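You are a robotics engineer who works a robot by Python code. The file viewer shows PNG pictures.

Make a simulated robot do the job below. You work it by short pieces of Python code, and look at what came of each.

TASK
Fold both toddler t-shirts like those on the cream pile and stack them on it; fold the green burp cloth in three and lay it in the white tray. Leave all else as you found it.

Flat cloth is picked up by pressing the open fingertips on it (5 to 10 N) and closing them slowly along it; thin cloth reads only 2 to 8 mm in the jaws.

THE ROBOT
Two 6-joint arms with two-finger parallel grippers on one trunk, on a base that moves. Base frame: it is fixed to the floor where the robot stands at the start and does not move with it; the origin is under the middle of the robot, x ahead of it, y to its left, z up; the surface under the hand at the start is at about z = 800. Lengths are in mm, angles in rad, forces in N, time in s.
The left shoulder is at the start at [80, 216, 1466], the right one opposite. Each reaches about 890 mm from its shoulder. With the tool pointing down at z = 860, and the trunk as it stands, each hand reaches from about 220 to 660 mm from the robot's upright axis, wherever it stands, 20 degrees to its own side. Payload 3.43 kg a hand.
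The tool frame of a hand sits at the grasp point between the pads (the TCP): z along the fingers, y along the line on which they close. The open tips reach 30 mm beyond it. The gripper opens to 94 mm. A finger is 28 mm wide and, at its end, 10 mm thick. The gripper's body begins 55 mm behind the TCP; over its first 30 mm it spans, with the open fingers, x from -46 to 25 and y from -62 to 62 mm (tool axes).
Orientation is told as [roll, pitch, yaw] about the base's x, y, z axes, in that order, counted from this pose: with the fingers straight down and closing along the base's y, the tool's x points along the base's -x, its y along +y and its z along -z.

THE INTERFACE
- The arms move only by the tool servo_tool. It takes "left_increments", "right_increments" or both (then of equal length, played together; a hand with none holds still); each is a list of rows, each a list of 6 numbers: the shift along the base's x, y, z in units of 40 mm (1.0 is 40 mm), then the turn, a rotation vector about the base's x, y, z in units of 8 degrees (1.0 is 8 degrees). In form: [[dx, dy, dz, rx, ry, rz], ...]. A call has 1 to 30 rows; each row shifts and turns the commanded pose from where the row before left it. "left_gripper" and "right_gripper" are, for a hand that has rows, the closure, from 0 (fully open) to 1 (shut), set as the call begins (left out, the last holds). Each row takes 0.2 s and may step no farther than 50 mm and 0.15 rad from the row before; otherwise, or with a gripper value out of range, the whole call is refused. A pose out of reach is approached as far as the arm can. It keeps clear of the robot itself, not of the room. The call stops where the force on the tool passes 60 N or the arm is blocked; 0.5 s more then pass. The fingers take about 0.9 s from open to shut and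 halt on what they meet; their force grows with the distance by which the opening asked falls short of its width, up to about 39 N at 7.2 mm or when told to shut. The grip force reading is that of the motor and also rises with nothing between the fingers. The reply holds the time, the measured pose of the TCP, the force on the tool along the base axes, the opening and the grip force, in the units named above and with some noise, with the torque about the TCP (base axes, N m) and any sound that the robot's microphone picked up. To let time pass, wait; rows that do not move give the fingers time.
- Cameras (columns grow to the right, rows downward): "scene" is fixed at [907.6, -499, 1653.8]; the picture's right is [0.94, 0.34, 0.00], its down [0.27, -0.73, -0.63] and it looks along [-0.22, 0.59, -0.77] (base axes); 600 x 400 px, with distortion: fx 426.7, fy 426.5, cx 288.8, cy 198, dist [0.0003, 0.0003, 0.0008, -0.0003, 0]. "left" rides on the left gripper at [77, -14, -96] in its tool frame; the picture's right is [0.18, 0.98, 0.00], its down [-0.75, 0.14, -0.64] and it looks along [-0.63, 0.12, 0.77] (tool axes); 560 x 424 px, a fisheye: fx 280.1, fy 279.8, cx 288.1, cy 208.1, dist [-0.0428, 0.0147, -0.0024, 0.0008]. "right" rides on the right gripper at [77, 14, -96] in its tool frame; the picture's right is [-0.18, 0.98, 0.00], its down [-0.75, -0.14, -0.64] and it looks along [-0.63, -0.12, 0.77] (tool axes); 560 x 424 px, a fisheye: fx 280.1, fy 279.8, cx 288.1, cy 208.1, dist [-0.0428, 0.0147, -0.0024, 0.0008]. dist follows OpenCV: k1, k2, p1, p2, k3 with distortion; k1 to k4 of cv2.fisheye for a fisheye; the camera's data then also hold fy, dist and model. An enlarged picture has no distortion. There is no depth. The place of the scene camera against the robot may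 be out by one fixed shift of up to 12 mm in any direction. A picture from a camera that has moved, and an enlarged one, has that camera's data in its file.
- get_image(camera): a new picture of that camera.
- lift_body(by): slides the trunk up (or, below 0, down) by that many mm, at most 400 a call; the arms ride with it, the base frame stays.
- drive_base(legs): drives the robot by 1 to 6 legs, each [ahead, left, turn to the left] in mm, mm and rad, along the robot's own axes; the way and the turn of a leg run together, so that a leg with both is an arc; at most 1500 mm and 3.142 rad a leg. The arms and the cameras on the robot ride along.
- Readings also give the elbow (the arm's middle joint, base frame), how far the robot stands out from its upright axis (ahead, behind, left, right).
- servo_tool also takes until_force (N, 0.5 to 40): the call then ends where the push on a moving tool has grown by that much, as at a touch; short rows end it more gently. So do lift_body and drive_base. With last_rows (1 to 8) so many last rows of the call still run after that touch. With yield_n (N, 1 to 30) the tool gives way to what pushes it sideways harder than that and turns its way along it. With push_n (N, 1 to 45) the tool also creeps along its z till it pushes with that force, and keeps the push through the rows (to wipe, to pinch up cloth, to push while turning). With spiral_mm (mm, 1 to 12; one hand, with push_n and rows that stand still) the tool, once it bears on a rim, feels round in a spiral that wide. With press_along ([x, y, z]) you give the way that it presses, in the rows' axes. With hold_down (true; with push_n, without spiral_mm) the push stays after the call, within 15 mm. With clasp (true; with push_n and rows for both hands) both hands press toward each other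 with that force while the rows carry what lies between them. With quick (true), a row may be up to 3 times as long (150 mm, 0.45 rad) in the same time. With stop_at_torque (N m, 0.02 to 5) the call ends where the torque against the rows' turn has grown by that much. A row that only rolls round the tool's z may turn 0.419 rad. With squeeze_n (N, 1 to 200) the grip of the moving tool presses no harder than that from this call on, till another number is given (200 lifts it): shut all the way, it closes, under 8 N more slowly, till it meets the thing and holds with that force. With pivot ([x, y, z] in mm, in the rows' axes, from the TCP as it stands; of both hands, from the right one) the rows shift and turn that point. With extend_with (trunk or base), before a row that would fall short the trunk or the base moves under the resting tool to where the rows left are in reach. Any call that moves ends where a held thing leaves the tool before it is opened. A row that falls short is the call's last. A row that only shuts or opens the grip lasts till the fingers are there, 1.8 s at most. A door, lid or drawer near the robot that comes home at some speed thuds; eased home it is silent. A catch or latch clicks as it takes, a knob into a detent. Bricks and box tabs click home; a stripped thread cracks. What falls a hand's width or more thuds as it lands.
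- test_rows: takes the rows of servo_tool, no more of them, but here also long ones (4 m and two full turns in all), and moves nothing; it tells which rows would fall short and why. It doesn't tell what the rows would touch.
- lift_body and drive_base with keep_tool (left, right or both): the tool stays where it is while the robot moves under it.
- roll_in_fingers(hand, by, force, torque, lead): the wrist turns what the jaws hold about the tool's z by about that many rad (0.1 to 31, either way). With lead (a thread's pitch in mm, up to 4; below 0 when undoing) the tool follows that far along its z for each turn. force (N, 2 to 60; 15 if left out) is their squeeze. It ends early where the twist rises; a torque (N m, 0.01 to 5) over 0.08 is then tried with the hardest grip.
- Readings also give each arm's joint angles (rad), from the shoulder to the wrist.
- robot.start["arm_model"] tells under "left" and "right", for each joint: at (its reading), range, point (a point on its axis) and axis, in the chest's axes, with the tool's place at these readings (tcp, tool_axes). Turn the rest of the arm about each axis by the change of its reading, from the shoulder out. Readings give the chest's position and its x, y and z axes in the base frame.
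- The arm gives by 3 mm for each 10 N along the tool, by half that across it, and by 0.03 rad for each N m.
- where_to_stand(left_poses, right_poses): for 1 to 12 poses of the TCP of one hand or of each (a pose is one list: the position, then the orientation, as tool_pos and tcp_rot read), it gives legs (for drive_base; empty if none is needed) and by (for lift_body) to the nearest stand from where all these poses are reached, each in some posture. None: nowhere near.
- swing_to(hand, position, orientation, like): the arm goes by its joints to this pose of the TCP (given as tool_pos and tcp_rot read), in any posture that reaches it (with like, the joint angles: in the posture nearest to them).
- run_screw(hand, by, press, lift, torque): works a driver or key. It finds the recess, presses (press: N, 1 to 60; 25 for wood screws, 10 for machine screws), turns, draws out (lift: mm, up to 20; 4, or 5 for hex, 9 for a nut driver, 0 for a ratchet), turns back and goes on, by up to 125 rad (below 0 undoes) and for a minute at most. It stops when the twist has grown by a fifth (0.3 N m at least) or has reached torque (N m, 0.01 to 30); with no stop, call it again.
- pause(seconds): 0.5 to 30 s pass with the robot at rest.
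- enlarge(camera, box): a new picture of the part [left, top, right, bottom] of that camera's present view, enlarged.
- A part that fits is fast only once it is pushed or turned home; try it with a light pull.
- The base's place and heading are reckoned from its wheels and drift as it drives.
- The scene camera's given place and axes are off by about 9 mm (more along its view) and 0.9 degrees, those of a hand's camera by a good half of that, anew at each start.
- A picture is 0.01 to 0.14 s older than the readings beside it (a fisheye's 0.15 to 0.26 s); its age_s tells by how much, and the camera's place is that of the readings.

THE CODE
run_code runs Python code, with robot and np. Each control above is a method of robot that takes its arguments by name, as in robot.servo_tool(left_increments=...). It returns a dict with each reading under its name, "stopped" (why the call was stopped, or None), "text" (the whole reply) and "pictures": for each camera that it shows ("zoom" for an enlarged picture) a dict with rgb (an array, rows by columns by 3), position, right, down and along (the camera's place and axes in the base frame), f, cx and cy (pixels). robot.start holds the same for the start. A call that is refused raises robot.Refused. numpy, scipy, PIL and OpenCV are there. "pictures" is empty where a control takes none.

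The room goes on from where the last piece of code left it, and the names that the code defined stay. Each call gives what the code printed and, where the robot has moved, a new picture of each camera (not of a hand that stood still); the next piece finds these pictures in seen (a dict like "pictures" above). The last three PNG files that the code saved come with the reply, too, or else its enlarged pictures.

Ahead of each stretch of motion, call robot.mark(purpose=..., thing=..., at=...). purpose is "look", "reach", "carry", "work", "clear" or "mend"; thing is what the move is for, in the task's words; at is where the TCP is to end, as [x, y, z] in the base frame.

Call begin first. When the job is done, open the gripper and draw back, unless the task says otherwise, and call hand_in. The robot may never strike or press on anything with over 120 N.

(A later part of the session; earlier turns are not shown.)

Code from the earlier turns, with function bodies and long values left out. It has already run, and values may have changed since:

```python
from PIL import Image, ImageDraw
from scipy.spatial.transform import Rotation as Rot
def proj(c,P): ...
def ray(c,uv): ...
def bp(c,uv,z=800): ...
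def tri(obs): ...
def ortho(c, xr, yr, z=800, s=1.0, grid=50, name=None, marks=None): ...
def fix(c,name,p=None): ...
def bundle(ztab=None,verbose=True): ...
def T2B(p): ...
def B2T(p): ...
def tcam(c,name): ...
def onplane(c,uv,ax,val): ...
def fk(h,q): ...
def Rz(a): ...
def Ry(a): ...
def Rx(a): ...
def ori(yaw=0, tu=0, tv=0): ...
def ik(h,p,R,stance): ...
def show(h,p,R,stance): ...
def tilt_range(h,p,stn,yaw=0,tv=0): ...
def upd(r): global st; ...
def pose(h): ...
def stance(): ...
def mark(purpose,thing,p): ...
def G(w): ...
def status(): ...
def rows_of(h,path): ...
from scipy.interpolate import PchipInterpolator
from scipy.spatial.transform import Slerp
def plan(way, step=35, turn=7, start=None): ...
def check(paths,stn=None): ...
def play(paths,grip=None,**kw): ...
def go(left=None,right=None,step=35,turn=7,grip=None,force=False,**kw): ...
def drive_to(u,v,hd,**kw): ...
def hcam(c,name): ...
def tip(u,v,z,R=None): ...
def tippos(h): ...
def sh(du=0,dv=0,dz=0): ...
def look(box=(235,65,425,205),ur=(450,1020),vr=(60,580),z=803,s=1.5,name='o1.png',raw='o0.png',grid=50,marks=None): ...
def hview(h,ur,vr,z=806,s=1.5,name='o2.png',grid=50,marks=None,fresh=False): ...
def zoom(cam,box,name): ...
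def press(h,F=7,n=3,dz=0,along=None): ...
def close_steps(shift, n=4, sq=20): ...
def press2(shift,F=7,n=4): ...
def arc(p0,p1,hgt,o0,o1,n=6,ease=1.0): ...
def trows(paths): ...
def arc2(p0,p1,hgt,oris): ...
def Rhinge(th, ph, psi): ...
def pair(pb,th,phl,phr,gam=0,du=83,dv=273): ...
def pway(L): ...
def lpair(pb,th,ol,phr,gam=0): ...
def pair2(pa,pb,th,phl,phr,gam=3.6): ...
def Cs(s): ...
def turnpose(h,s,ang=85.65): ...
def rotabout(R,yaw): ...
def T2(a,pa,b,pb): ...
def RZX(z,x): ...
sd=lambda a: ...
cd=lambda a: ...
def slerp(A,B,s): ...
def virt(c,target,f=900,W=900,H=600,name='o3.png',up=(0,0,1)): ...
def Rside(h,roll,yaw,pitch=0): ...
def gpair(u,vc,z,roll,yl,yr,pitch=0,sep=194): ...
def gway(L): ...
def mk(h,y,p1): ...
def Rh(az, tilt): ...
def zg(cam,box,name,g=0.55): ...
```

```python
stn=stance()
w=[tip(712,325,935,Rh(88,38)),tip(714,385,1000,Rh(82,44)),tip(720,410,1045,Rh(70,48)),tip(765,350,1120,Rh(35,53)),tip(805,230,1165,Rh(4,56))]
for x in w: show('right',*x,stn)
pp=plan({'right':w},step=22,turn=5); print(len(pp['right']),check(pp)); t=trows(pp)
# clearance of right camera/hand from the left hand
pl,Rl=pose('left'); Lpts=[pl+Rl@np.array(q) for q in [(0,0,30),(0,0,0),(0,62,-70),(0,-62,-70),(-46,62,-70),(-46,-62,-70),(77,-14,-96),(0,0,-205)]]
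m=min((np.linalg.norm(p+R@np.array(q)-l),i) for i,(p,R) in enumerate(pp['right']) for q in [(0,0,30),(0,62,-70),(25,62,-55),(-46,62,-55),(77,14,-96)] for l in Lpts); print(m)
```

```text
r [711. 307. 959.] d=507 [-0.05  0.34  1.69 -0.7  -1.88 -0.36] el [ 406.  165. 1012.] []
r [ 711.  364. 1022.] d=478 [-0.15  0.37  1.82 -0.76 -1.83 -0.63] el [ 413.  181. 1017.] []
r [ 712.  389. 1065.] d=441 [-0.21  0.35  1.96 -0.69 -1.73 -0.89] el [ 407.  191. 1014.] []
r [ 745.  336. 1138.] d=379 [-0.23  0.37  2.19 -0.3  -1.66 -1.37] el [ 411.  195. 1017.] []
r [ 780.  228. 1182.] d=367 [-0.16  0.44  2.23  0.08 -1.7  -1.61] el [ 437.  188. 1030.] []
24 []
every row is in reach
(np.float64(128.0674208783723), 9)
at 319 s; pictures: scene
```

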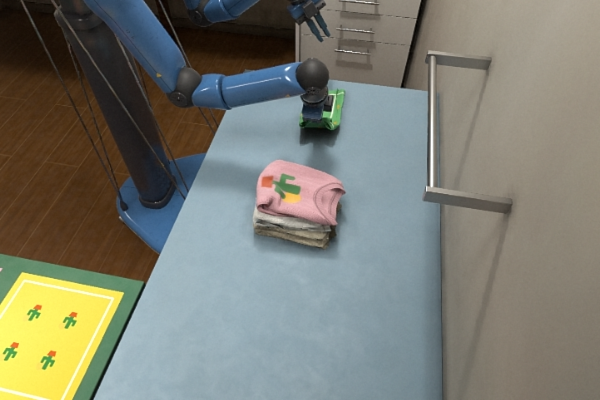

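```python
w=[tip(712,320,935,Rh(88,36)),tip(714,372,998,Rh(84,42)),tip(720,395,1045,Rh(72,44)),tip(765,340,1120,Rh(36,47)),tip(805,230,1165,Rh(4,48))]
pp=plan({'right':w},step=22,turn=5); print(len(pp['right']),check(pp)); t=trows(pp)
if 'every row' in t['text']:
    play(pp); status(); print(tippos('right'))
    zg('scene',(280,10,430,130),'z1.png',0.8)
```

```text
24 []
every row is in reach
left [673.3 544.6 976.3] z [ 0.53  0.01 -0.85] y [0.73 0.5  0.46] F [ 1.1  1.2 -1.2] w 14.6 g 0.1 q [-0.14  0.02  2.23 -0.08 -1.69 -0.93]
right [ 782.9  229.5 1184.5] z [ 0.74  0.05 -0.67] y [0.67 0.04 0.74] F [ 1.  -3.8  3. ] w 3.2 g 24.0 q [-0.16  0.54  2.17 -0.07 -1.87  1.61]
stance [ 171.6  372.5   -0.  1341.6] t 325.4
[ 805.15  231.12 1164.48]
at 325 s; pictures: scene, right, z1.png
```

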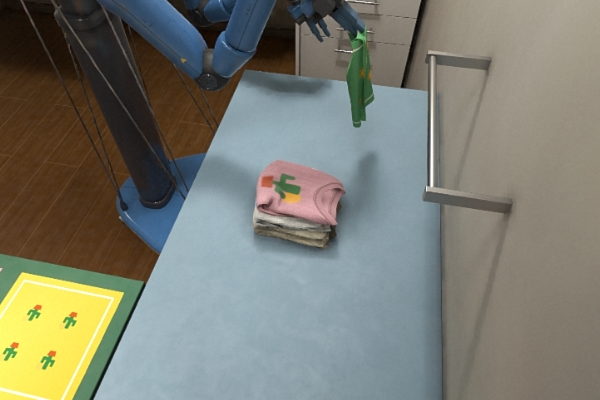

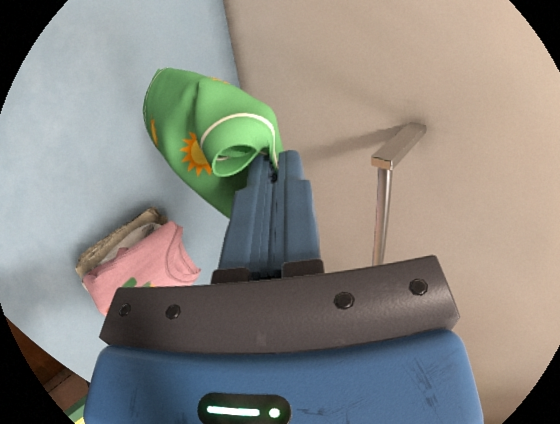

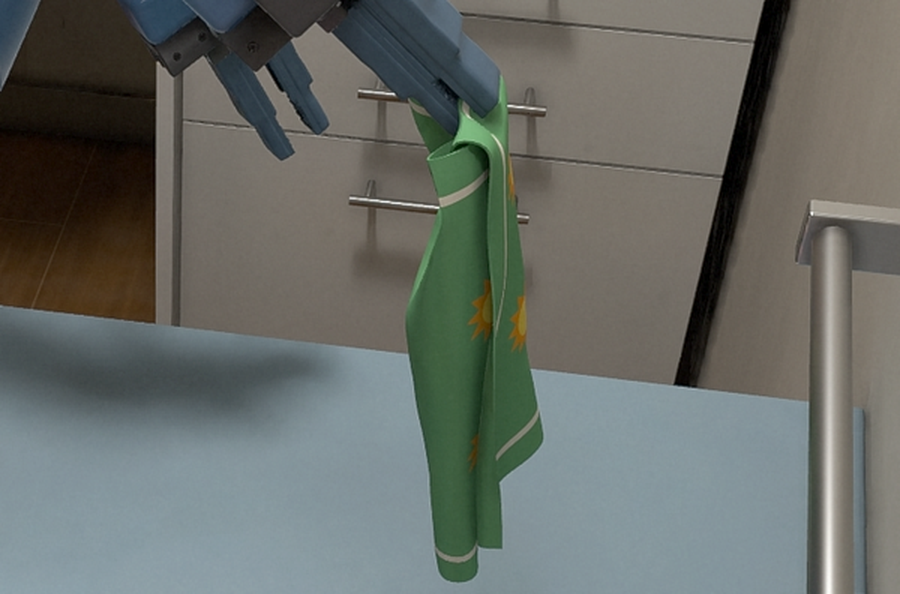

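```python
c=zg('scene',(280,10,430,130),'z1.png',0.8)
print({k:(v if not hasattr(v,'shape') or np.size(v)<10 else v.shape) for k,v in c.items()})
k=c['rgb'].shape[1]/900
for z in (915,925,935,945,955):
    print(z,bp(c,(457*k,580*k),z).round(),bp(c,(542*k,445*k),z).round())
print(bp(c,(465*k,125*k),1164).round())
```

```text
{'position': array([ 836.72, -615.56, 1656.64]), 'right': array([ 0.98,  0.21, -0.01]), 'down': array([ 0.16, -0.77, -0.62]), 'along': array([-0.14,  0.6 , -0.79]), 'f': 1403.4, 'cx': 81.9, 'cy': 619.4, 'age_s': 0.07, 'rgb': (396, 600, 3)}
915 [827. 214. 915.] [860. 331. 915.]
925 [827. 203. 925.] [859. 318. 925.]
935 [827. 192. 935.] [859. 306. 935.]
945 [827. 180. 945.] [859. 293. 945.]
955 [827. 169. 955.] [858. 280. 955.]
[ 800.  219. 1164.]
at 326 s; pictures: z1.png
```

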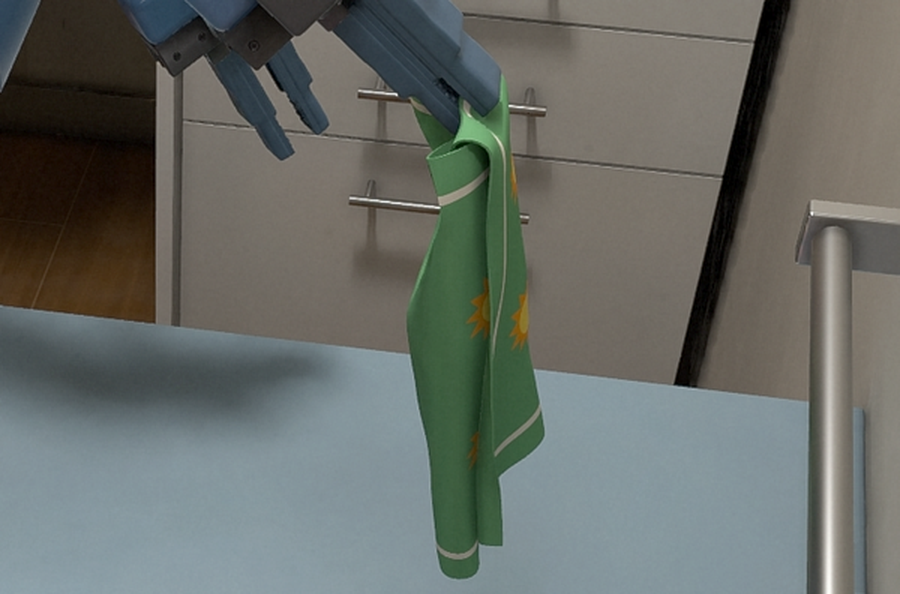

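```python
r=drive_to(175,42,0); status(); print(tippos('right'),tippos('left'))
zg('scene',(280,20,480,220),'z1.png',0.8)
```

```text
left [677.2 214.4 976.4] z [ 0.53  0.01 -0.85] y [0.73 0.5  0.46] F [ 0.4  2.2 -1.8] w 14.6 g 0.0 q [-0.14  0.02  2.23 -0.08 -1.69 -0.93]
right [ 786.3 -101.1 1185. ] z [ 0.74  0.05 -0.67] y [0.67 0.04 0.74] F [ 0.2 -4.7  3.4] w 3.2 g 23.2 q [-0.16  0.54  2.17 -0.07 -1.87  1.61]
stance [ 175.1   43.5    0.2 1341.6] t 329.4
[ 808.61  -99.56 1164.98] [693.18 214.61 951.  ]
at 329 s; pictures: scene, right, left, z1.png
```

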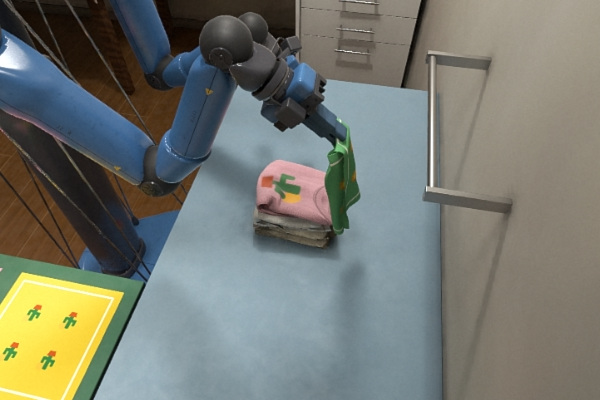

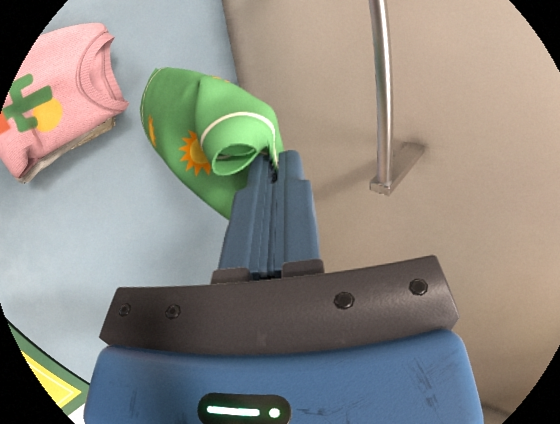

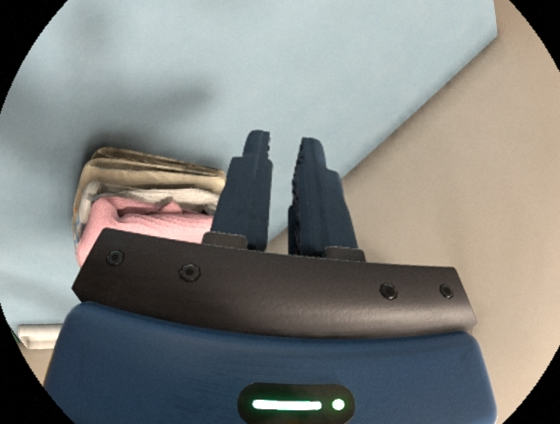

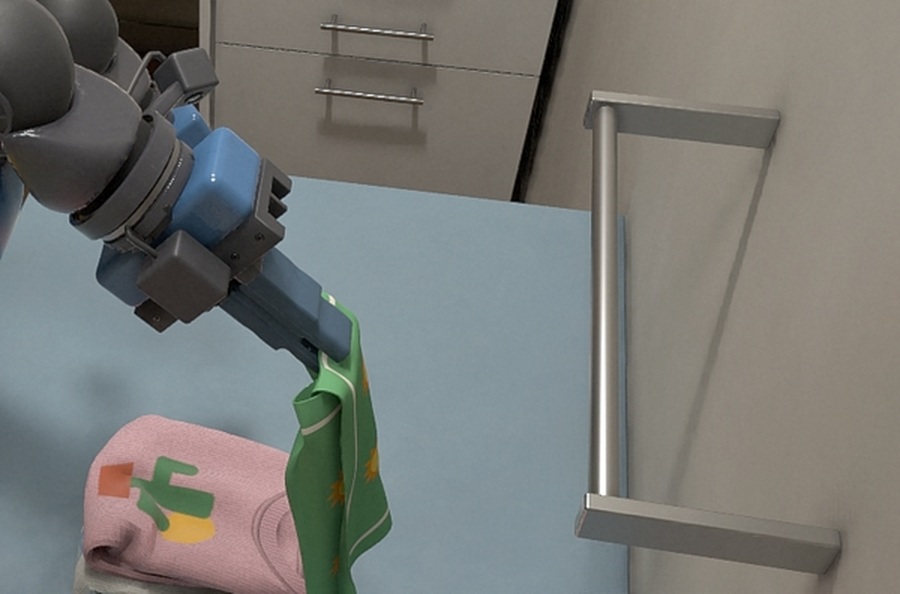

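```python
w=[tip(800,-380,1135,Rh(4,47)),tip(790,-600,1088,Rh(3,47)),tip(785,-688,1072,Rh(2,47))]
for x in w: show('right',*x,stance())
pp=plan({'right':w},step=32,turn=5); print(len(pp['right']),check(pp)); t=trows(pp)
if 'every row' in t['text']:
    # ease in and out so that the packet does not swing
    P=[pose('right')]+pp['right']; N=len(P)-1; M=24
    s=np.linspace(0,1,M+1); s=0.25*s+0.75*(1-np.cos(np.pi*s))/2
    Pi=PchipInterpolator(np.linspace(0,1,N+1),np.array([a for a,b in P]))(s); Qi=Slerp(np.linspace(0,1,N+1),Rot.from_matrix(np.array([b for a,b in P])))(np.clip(s,0,1)).as_matrix()
    print(np.linalg.norm(np.diff(Pi,axis=0),axis=1).max())
    play({'right':list(zip(Pi[1:],Qi[1:]))}); status(); print(tippos('right'))
    cr=hview('right',(420,920),(-880,-500),z=833,s=1.8,name='o3.png',grid=50)
```

```text
r [ 778. -382. 1155.] d=436 [ 0.54  0.56  1.98 -0.44 -1.8  -1.24] el [ 448. -285. 1054.] []
r [ 768. -601. 1108.] d=576 [ 0.88  0.78  1.36 -0.63 -1.57 -0.83] el [ 434. -388. 1109.] []
r [ 763. -689. 1092.] d=642 [ 0.97  0.97  0.92 -0.68 -1.41 -0.62] el [ 436. -436. 1167.] []
19 []
every row is in reach
35.29232496158748
left [677.1 214.9 976.4] z [ 0.53  0.01 -0.85] y [0.73 0.5  0.46] F [ 1.3 -0.7 -1.5] w 14.6 g 0.0 q [-0.14  0.02  2.23 -0.08 -1.69 -0.93]
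right [ 763.6 -688.8 1091.8] z [ 0.73  0.02 -0.68] y [0.68 0.02 0.73] F [-0.2 -2.7  2.9] w 3.2 g 23.5 q [ 0.96  0.97  0.91  0.67 -1.41  0.62]
stance [ 175.    44.     0.2 1341.6] t 335.6
[ 785.55 -688.09 1071.33]
at 336 s; pictures: scene, right, o3.png
```

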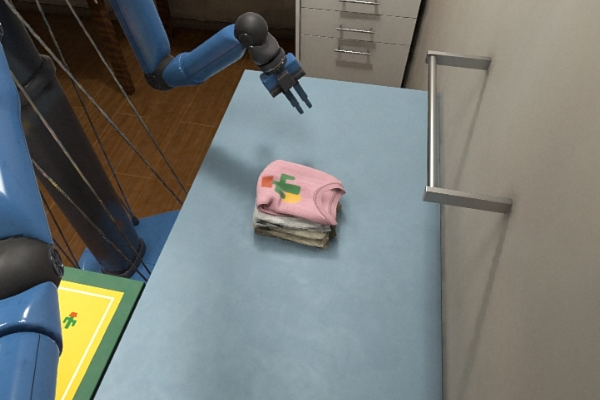

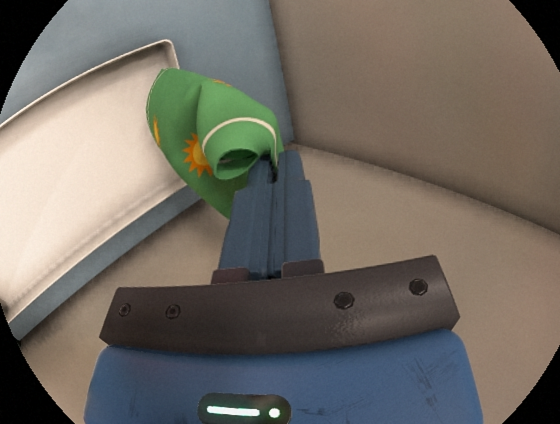

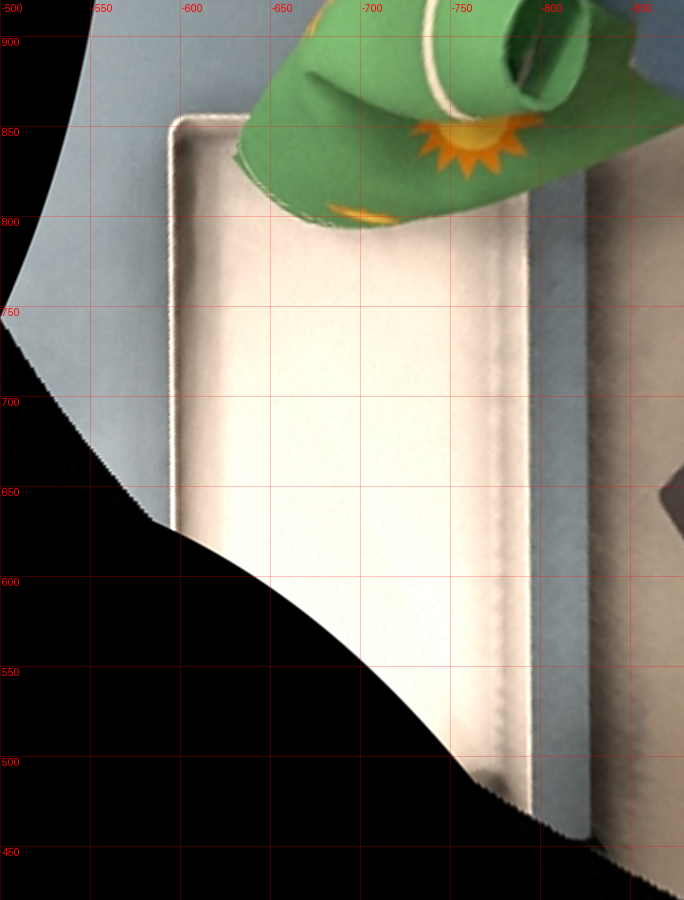

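```python
w=[tip(782,-693,1042,Rh(2,47)),tip(765,-694,1022,Rh(2,47)),tip(732,-694,1004,Rh(1,47)),tip(672,-694,954,Rh(0,46))]
w2=[tip(626,-694,904,Rh(0,44)),tip(591,-694,854,Rh(0,40)),tip(574,-694,818,Rh(0,32))]
for x in w+w2: show('right',*x,stance())
pp=plan({'right':w+w2},step=18,turn=5); print(check(pp)); t=trows(pp)
if 'every row' in t['text']:
    go(right=w,step=16,turn=5); status(); print(tippos('right'))
    zg('right',(100,20,380,280),'z2.png',0.9)
    cr=hview('right',(600,920),(-840,-560),z=808,s=2.5,name='o3.png',grid=50)
```

```text
r [ 760. -694. 1062.] d=651 [ 0.98  0.96  0.84 -0.69 -1.35 -0.56] el [ 433. -436. 1165.] []
r [ 743. -695. 1042.] d=647 [ 1.    0.91  0.88 -0.7  -1.35 -0.53] el [ 422. -432. 1149.] []
r [ 710. -694. 1024.] d=633 [ 1.05  0.82  1.   -0.71 -1.39 -0.53] el [ 401. -423. 1122.] []
r [ 650. -694.  975.] d=620 [ 1.13  0.69  1.09 -0.72 -1.42 -0.46] el [ 367. -406. 1087.] []
r [ 605. -694.  926.] d=623 [ 1.2   0.63  1.07 -0.71 -1.41 -0.36] el [ 345. -397. 1070.] []
r [ 572. -694.  877.] d=634 [ 1.23  0.6   0.99 -0.67 -1.37 -0.28] el [ 334. -394. 1064.] []
r [ 558. -694.  843.] d=645 [ 1.22  0.63  0.9  -0.53 -1.34 -0.28] el [ 340. -398. 1070.] []
[]
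every row is in reach
left [676.9 214.9 976.5] z [ 0.53  0.01 -0.85] y [0.73 0.5  0.46] F [ 1.5 -0.7 -1.5] w 14.6 g 0.1 q [-0.14  0.02  2.23 -0.08 -1.69 -0.93]
right [ 649.5 -693.9  975.2] z [ 0.72 -0.   -0.69] y [0.69 0.01 0.72] F [ 1.4 -4.5  3.1] w 3.1 g 23.3 q [ 1.13  0.69  1.09  0.72 -1.42  0.46]
stance [ 174.8   43.9    0.2 1341.6] t 338.4
[ 671.16 -693.89  954.43]
at 339 s; pictures: scene, right, z2.png, o3.png
```

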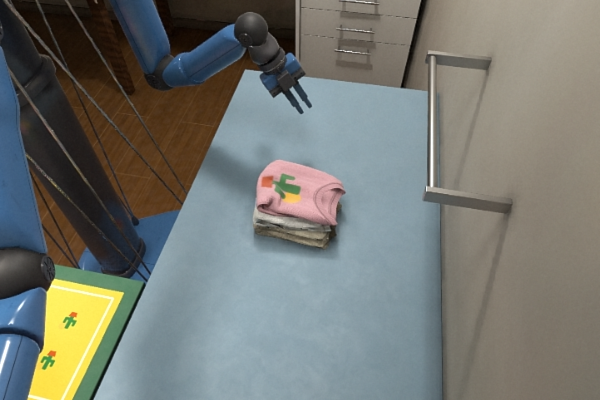

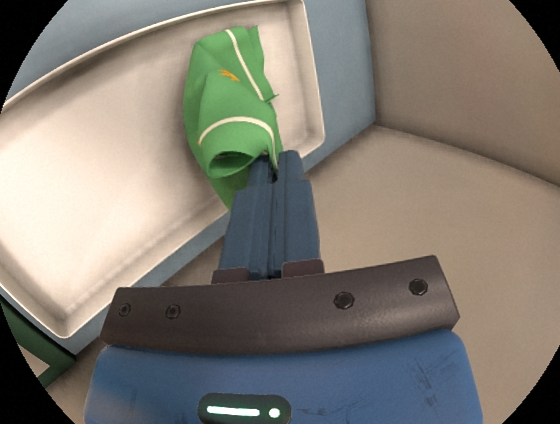

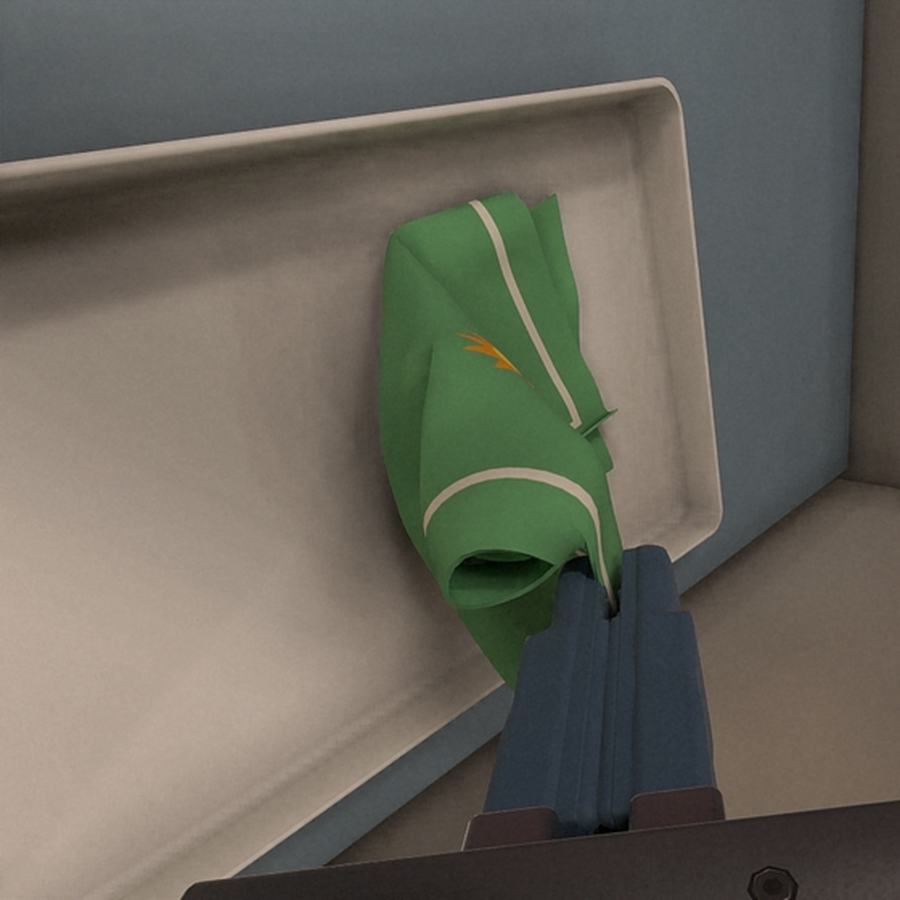

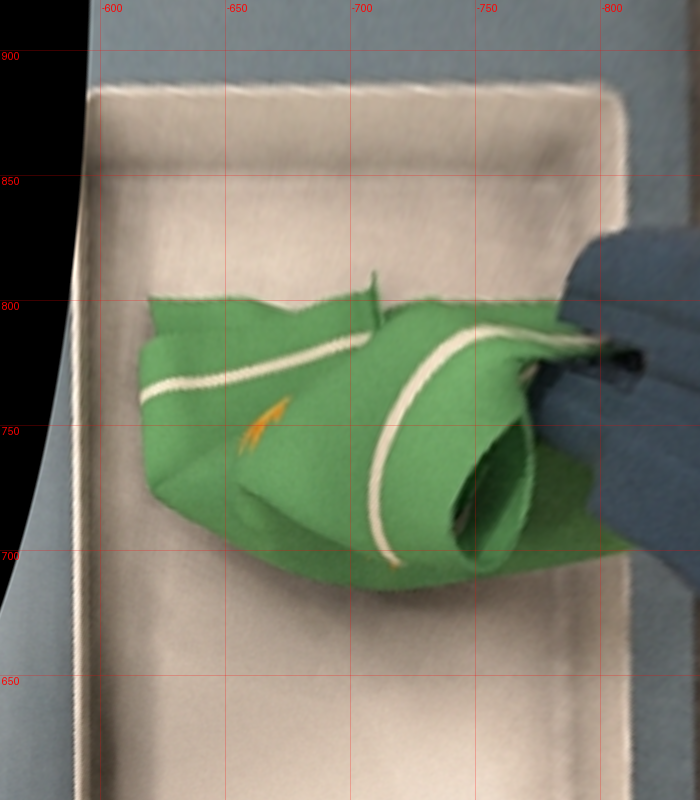

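```python
w2=[tip(626,-693,904,Rh(0,44)),tip(590,-692,854,Rh(0,40)),tip(570,-691,824,Rh(0,34))]
go(right=w2,step=16,turn=5); status(); print(tippos('right'))
zg('right',(150,0,480,280),'z2.png',0.9)
cr=hview('right',(440,900),(-840,-560),z=808,s=2.2,name='o3.png',grid=50)
```

```text
left [676.9 215.  976.5] z [ 0.53  0.01 -0.85] y [0.73 0.5  0.46] F [ 1.5 -0.6 -1.3] w 14.6 g 0.1 q [-0.14  0.02  2.23 -0.08 -1.69 -0.93]
right [ 553.6 -690.7  848.6] z [ 0.55  0.   -0.83] y [ 0.83 -0.    0.55] F [-0.2 -2.5  3.7] w 3.2 g 23.9 q [ 1.23  0.6   0.95  0.56 -1.37  0.28]
stance [ 174.7   44.1    0.2 1341.6] t 341.1
[ 570.26 -690.63  823.64]
at 341 s; pictures: scene, right, z2.png, o3.png
```

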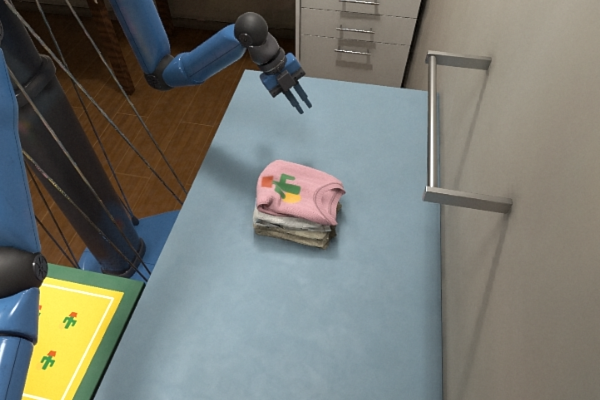

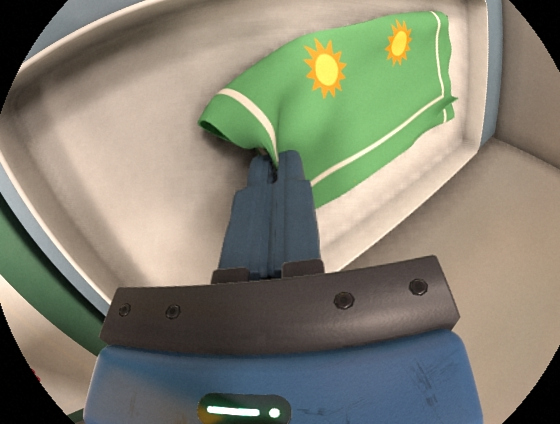

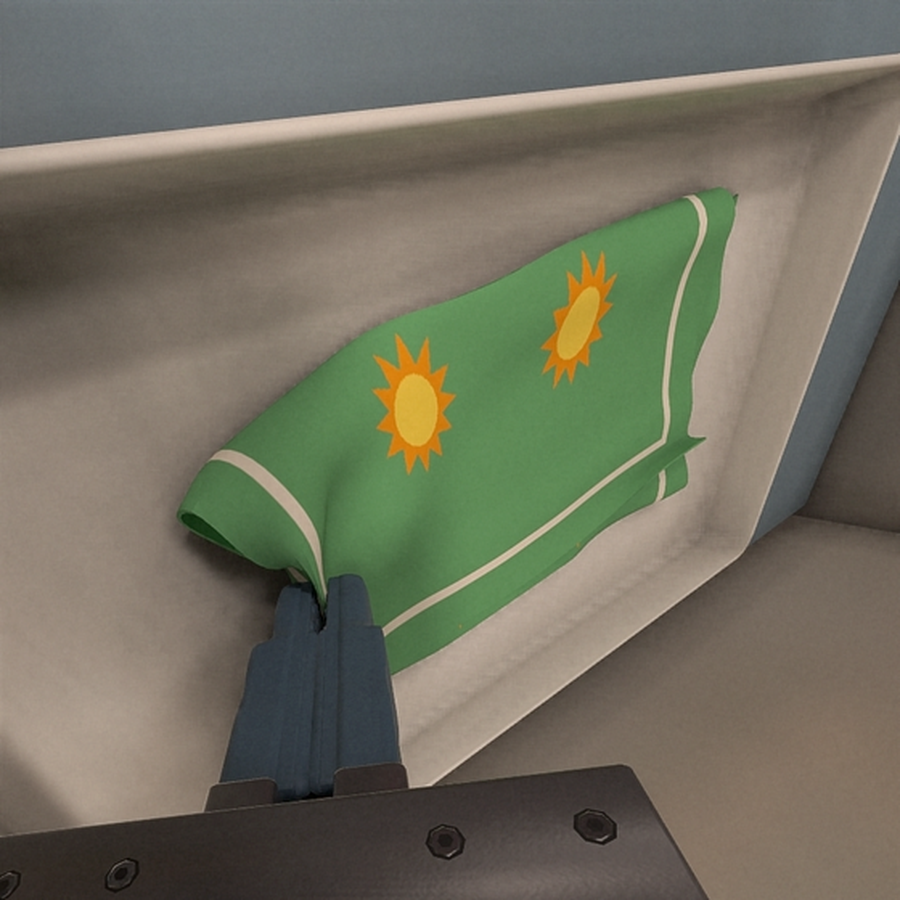

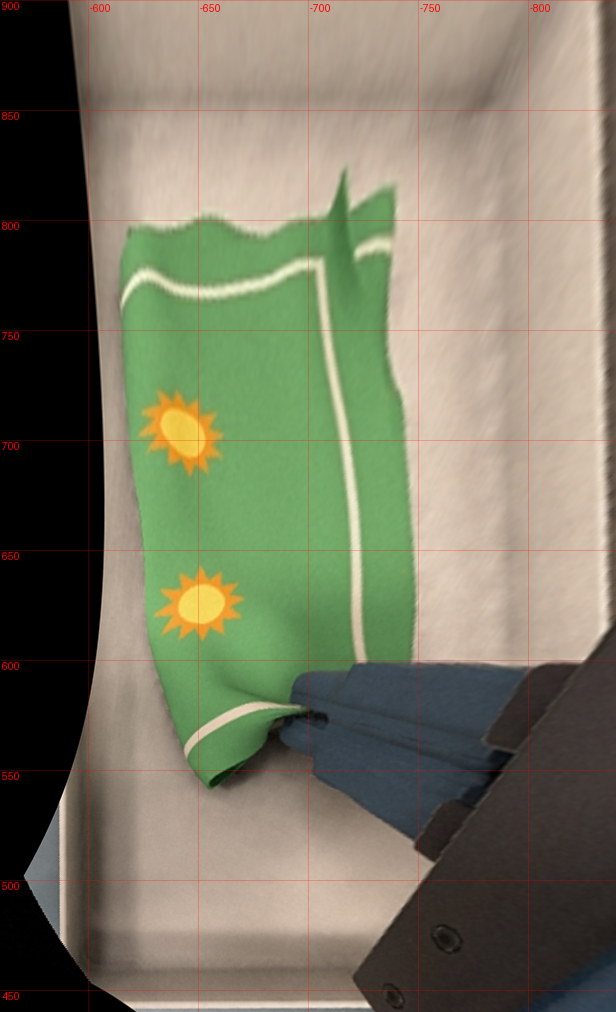

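```python
go(right=[tip(567,-690,819,Rh(0,22))],step=10,turn=5)
mark('clear','green burp cloth',(545,-690,850))
go(right=[tip(565,-690,819,Rh(0,18)),tip(547,-690,820,Rh(0,6))],step=5,turn=4,grip={'right':44})
status(); print(tippos('right'))
zg('right',(150,0,480,280),'z2.png',0.9)
zg('right',(190,70,370,250),'z1.png',0.7)
```

```text
left [677.1 214.8 976.4] z [ 0.53  0.01 -0.85] y [0.73 0.5  0.46] F [ 1.6 -0.9 -1.6] w 14.6 g 0.0 q [-0.14  0.02  2.23 -0.08 -1.69 -0.93]
right [ 544.9 -690.5  849. ] z [ 0.1   0.   -0.99] y [ 0.99 -0.    0.1 ] F [ 1.9 -1.3  1.3] w 44.0 g 0.1 q [ 1.09  0.72  0.83  0.09 -1.51  0.48]
stance [ 175.    43.9    0.2 1341.6] t 343.7
[ 548.02 -690.39  819.17]
at 344 s; pictures: scene, right, z2.png, z1.png
```

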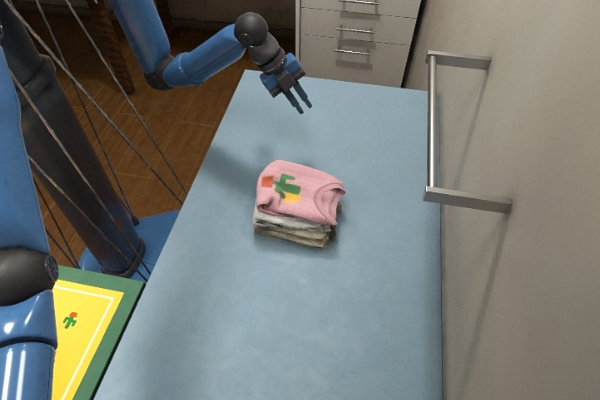

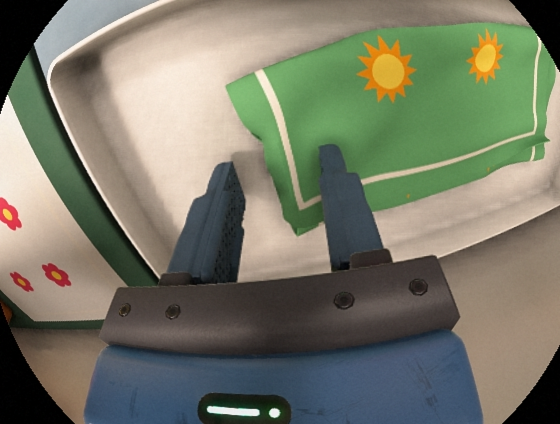

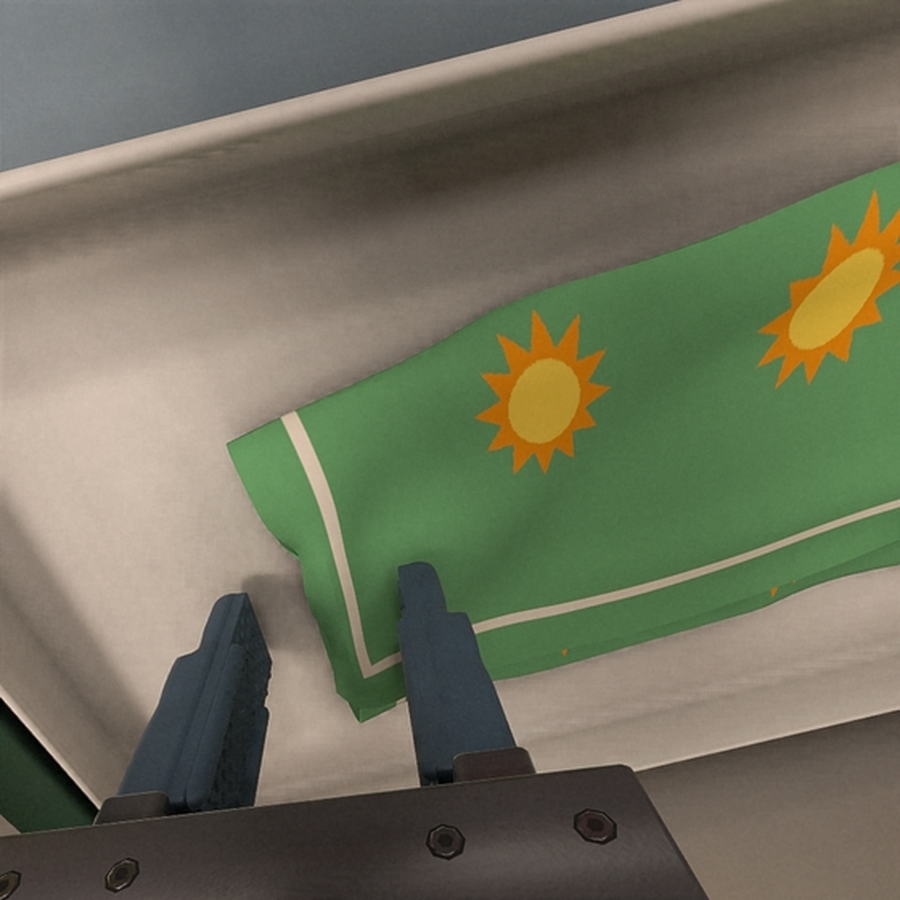

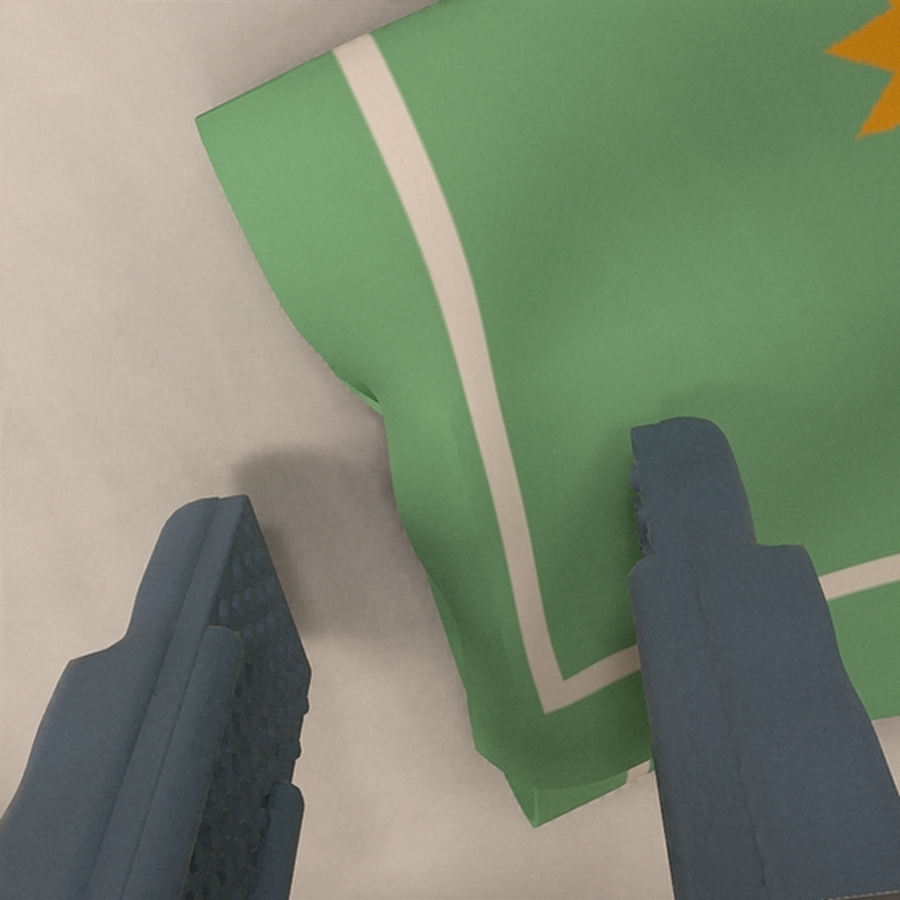

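```python
mark('clear','green burp cloth',(545,-688,985))
go(right=[tip(547,-690,850,Rh(0,8))],step=16)
go(right=[tip(553,-688,955,Rh(0,18))],step=30,grip={'right':94})
status()
zg('right',(150,20,480,290),'z2.png',0.9)
cr=hview('right',(440,900),(-840,-560),z=810,s=2.2,name='o3.png',grid=50)
zg('scene',(235,145,365,260),'z1.png',0.85)
```

```text
left [677.3 214.8 976.3] z [ 0.53  0.01 -0.85] y [0.73 0.5  0.46] F [-0.3 -1.1 -2.1] w 14.6 g 0.0 q [-0.14  0.02  2.23 -0.08 -1.69 -0.93]
right [ 544.4 -688.3  982.6] z [ 0.31 -0.   -0.95] y [0.95 0.01 0.31] F [ 1.1 -2.3  2.1] w 93.7 g 0.1 q [ 1.16  0.68  1.3   0.3  -1.84  0.51]
stance [ 175.3   43.8    0.2 1341.6] t 345.9
at 346 s; pictures: scene, right, z2.png, o3.png, z1.png
```

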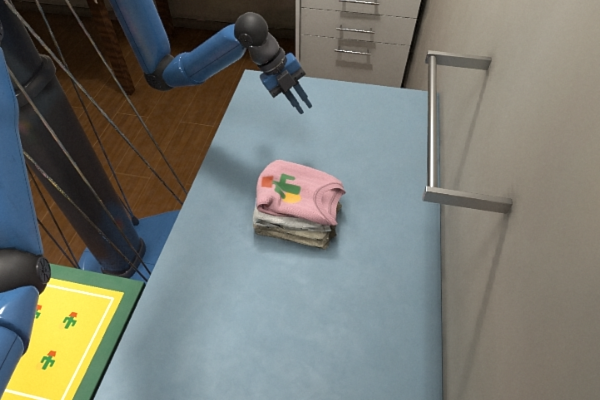

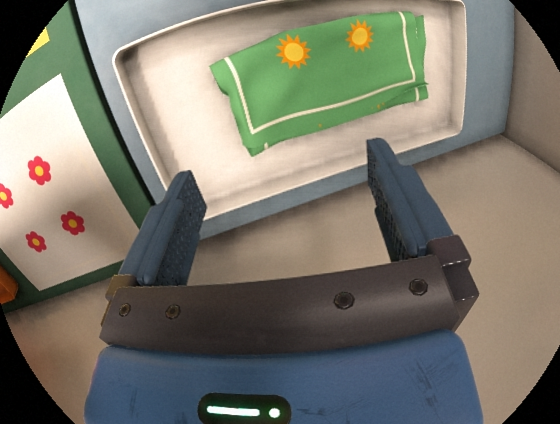

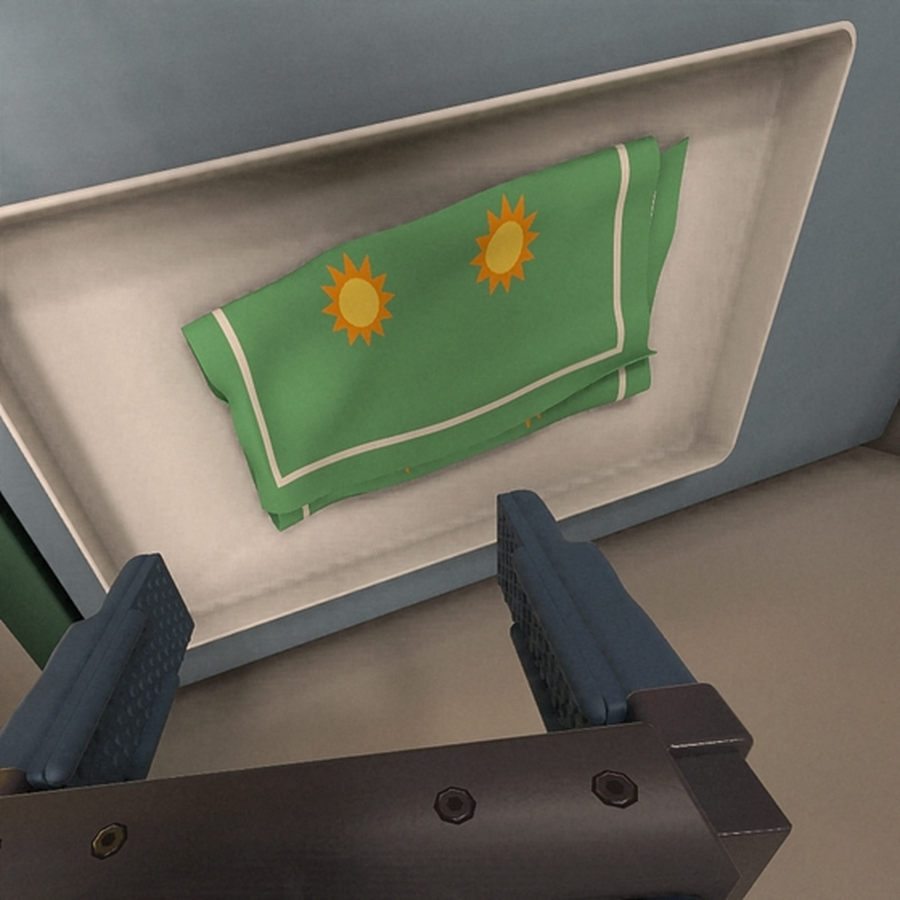

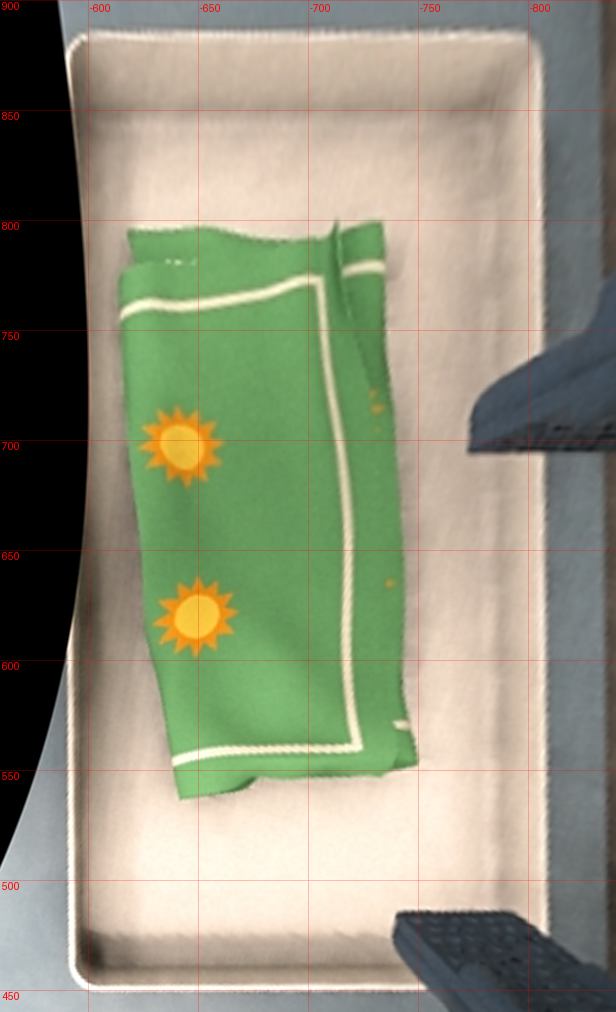

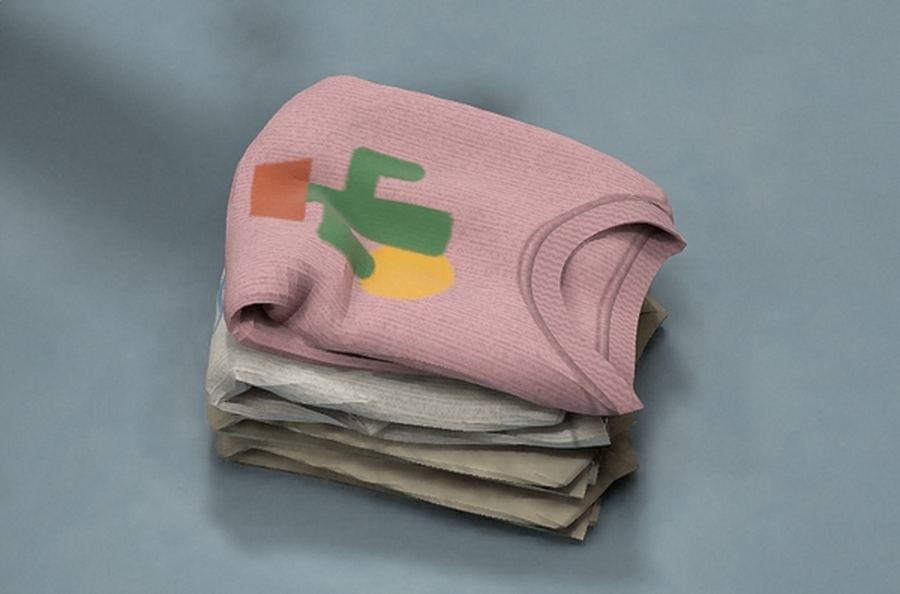

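```python
pp=plan({'left':[tip(670,290,985,ori(-55,33,0))],'right':[tip(530,-590,1010,Rh(0,30))]},step=22,turn=5)
print(check(pp)); t=trows(pp)
if 'every row' in t['text']:
    mark('clear','green burp cloth',(515,-590,1036))
    play(pp,grip={'left':94,'right':94}); status()
    zg('right',(60,20,480,290),'z2.png',0.9)
    zg('scene',(235,145,365,260),'z1.png',0.85)
    Image.fromarray(np.hstack([robot.start['pictures']['scene']['rgb'],robot.get_image(camera='scene')['pictures']['scene']['rgb']])).save('z3.png')
```

```text
[('right', 4, array([ 520., -606., 1027.]), ['wrist'], array([ 1.2 ,  0.47,  1.79, -0.51, -2.01, -0.64])), ('right', 5, array([ 515., -590., 1036.]), ['wrist'], array([ 1.22,  0.43,  1.87, -0.55, -2.04, -0.68]))]
right hand would fall short: row 6 (row 6: joint 5 at its end (1 is at the shoulder); short by 17.0 mm and 0.017 rad; the last pose is in reach with the trunk moved by 50.0 mm; with extend_with the robot looks for a place from which the rows are in reach)
at 346 s; pictures: scene
```

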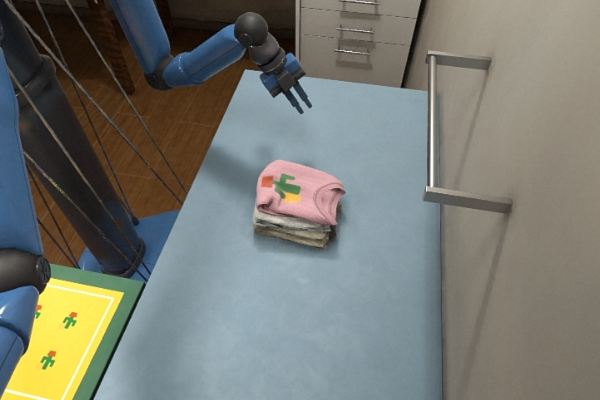

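```python
pp=plan({'left':[tip(670,290,985,ori(-55,33,0))],'right':[tip(550,-610,1010,ori(-90,28,-20))]},step=22,turn=5)
print(check(pp)); t=trows(pp)
if 'every row' in t['text']:
    mark('clear','green burp cloth',pp['right'][-1][0])
    play(pp,grip={'left':94,'right':94}); status()
    zg('right',(60,0,480,270),'z2.png',0.9)
    zg('scene',(235,145,365,260),'z1.png',0.85)
    Image.fromarray(np.hstack([robot.start['pictures']['scene']['rgb'],robot.get_image(camera='scene')['pictures']['scene']['rgb']])).save('z3.png')
```

```text
[]
every row is in reach
left [ 654.   289.3 1010.6] z [ 0.54  0.   -0.84] y [0.69 0.57 0.45] F [-0.9 -1.8 -1.8] w 93.7 g 0.1 q [ 0.11  0.01  2.36  0.06 -1.8  -1.04]
right [ 536.2 -599.8 1035. ] z [ 0.46 -0.33 -0.82] y [0.88 0.08 0.46] F [-1.3 -2.2  1.8] w 93.7 g 0.1 q [ 1.09  0.33  2.01  0.26 -1.78  0.61]
stance [ 175.3   43.2    0.2 1341.6] t 347.4
at 347 s; pictures: scene, right, left, z2.png, z1.png, z3.png
```

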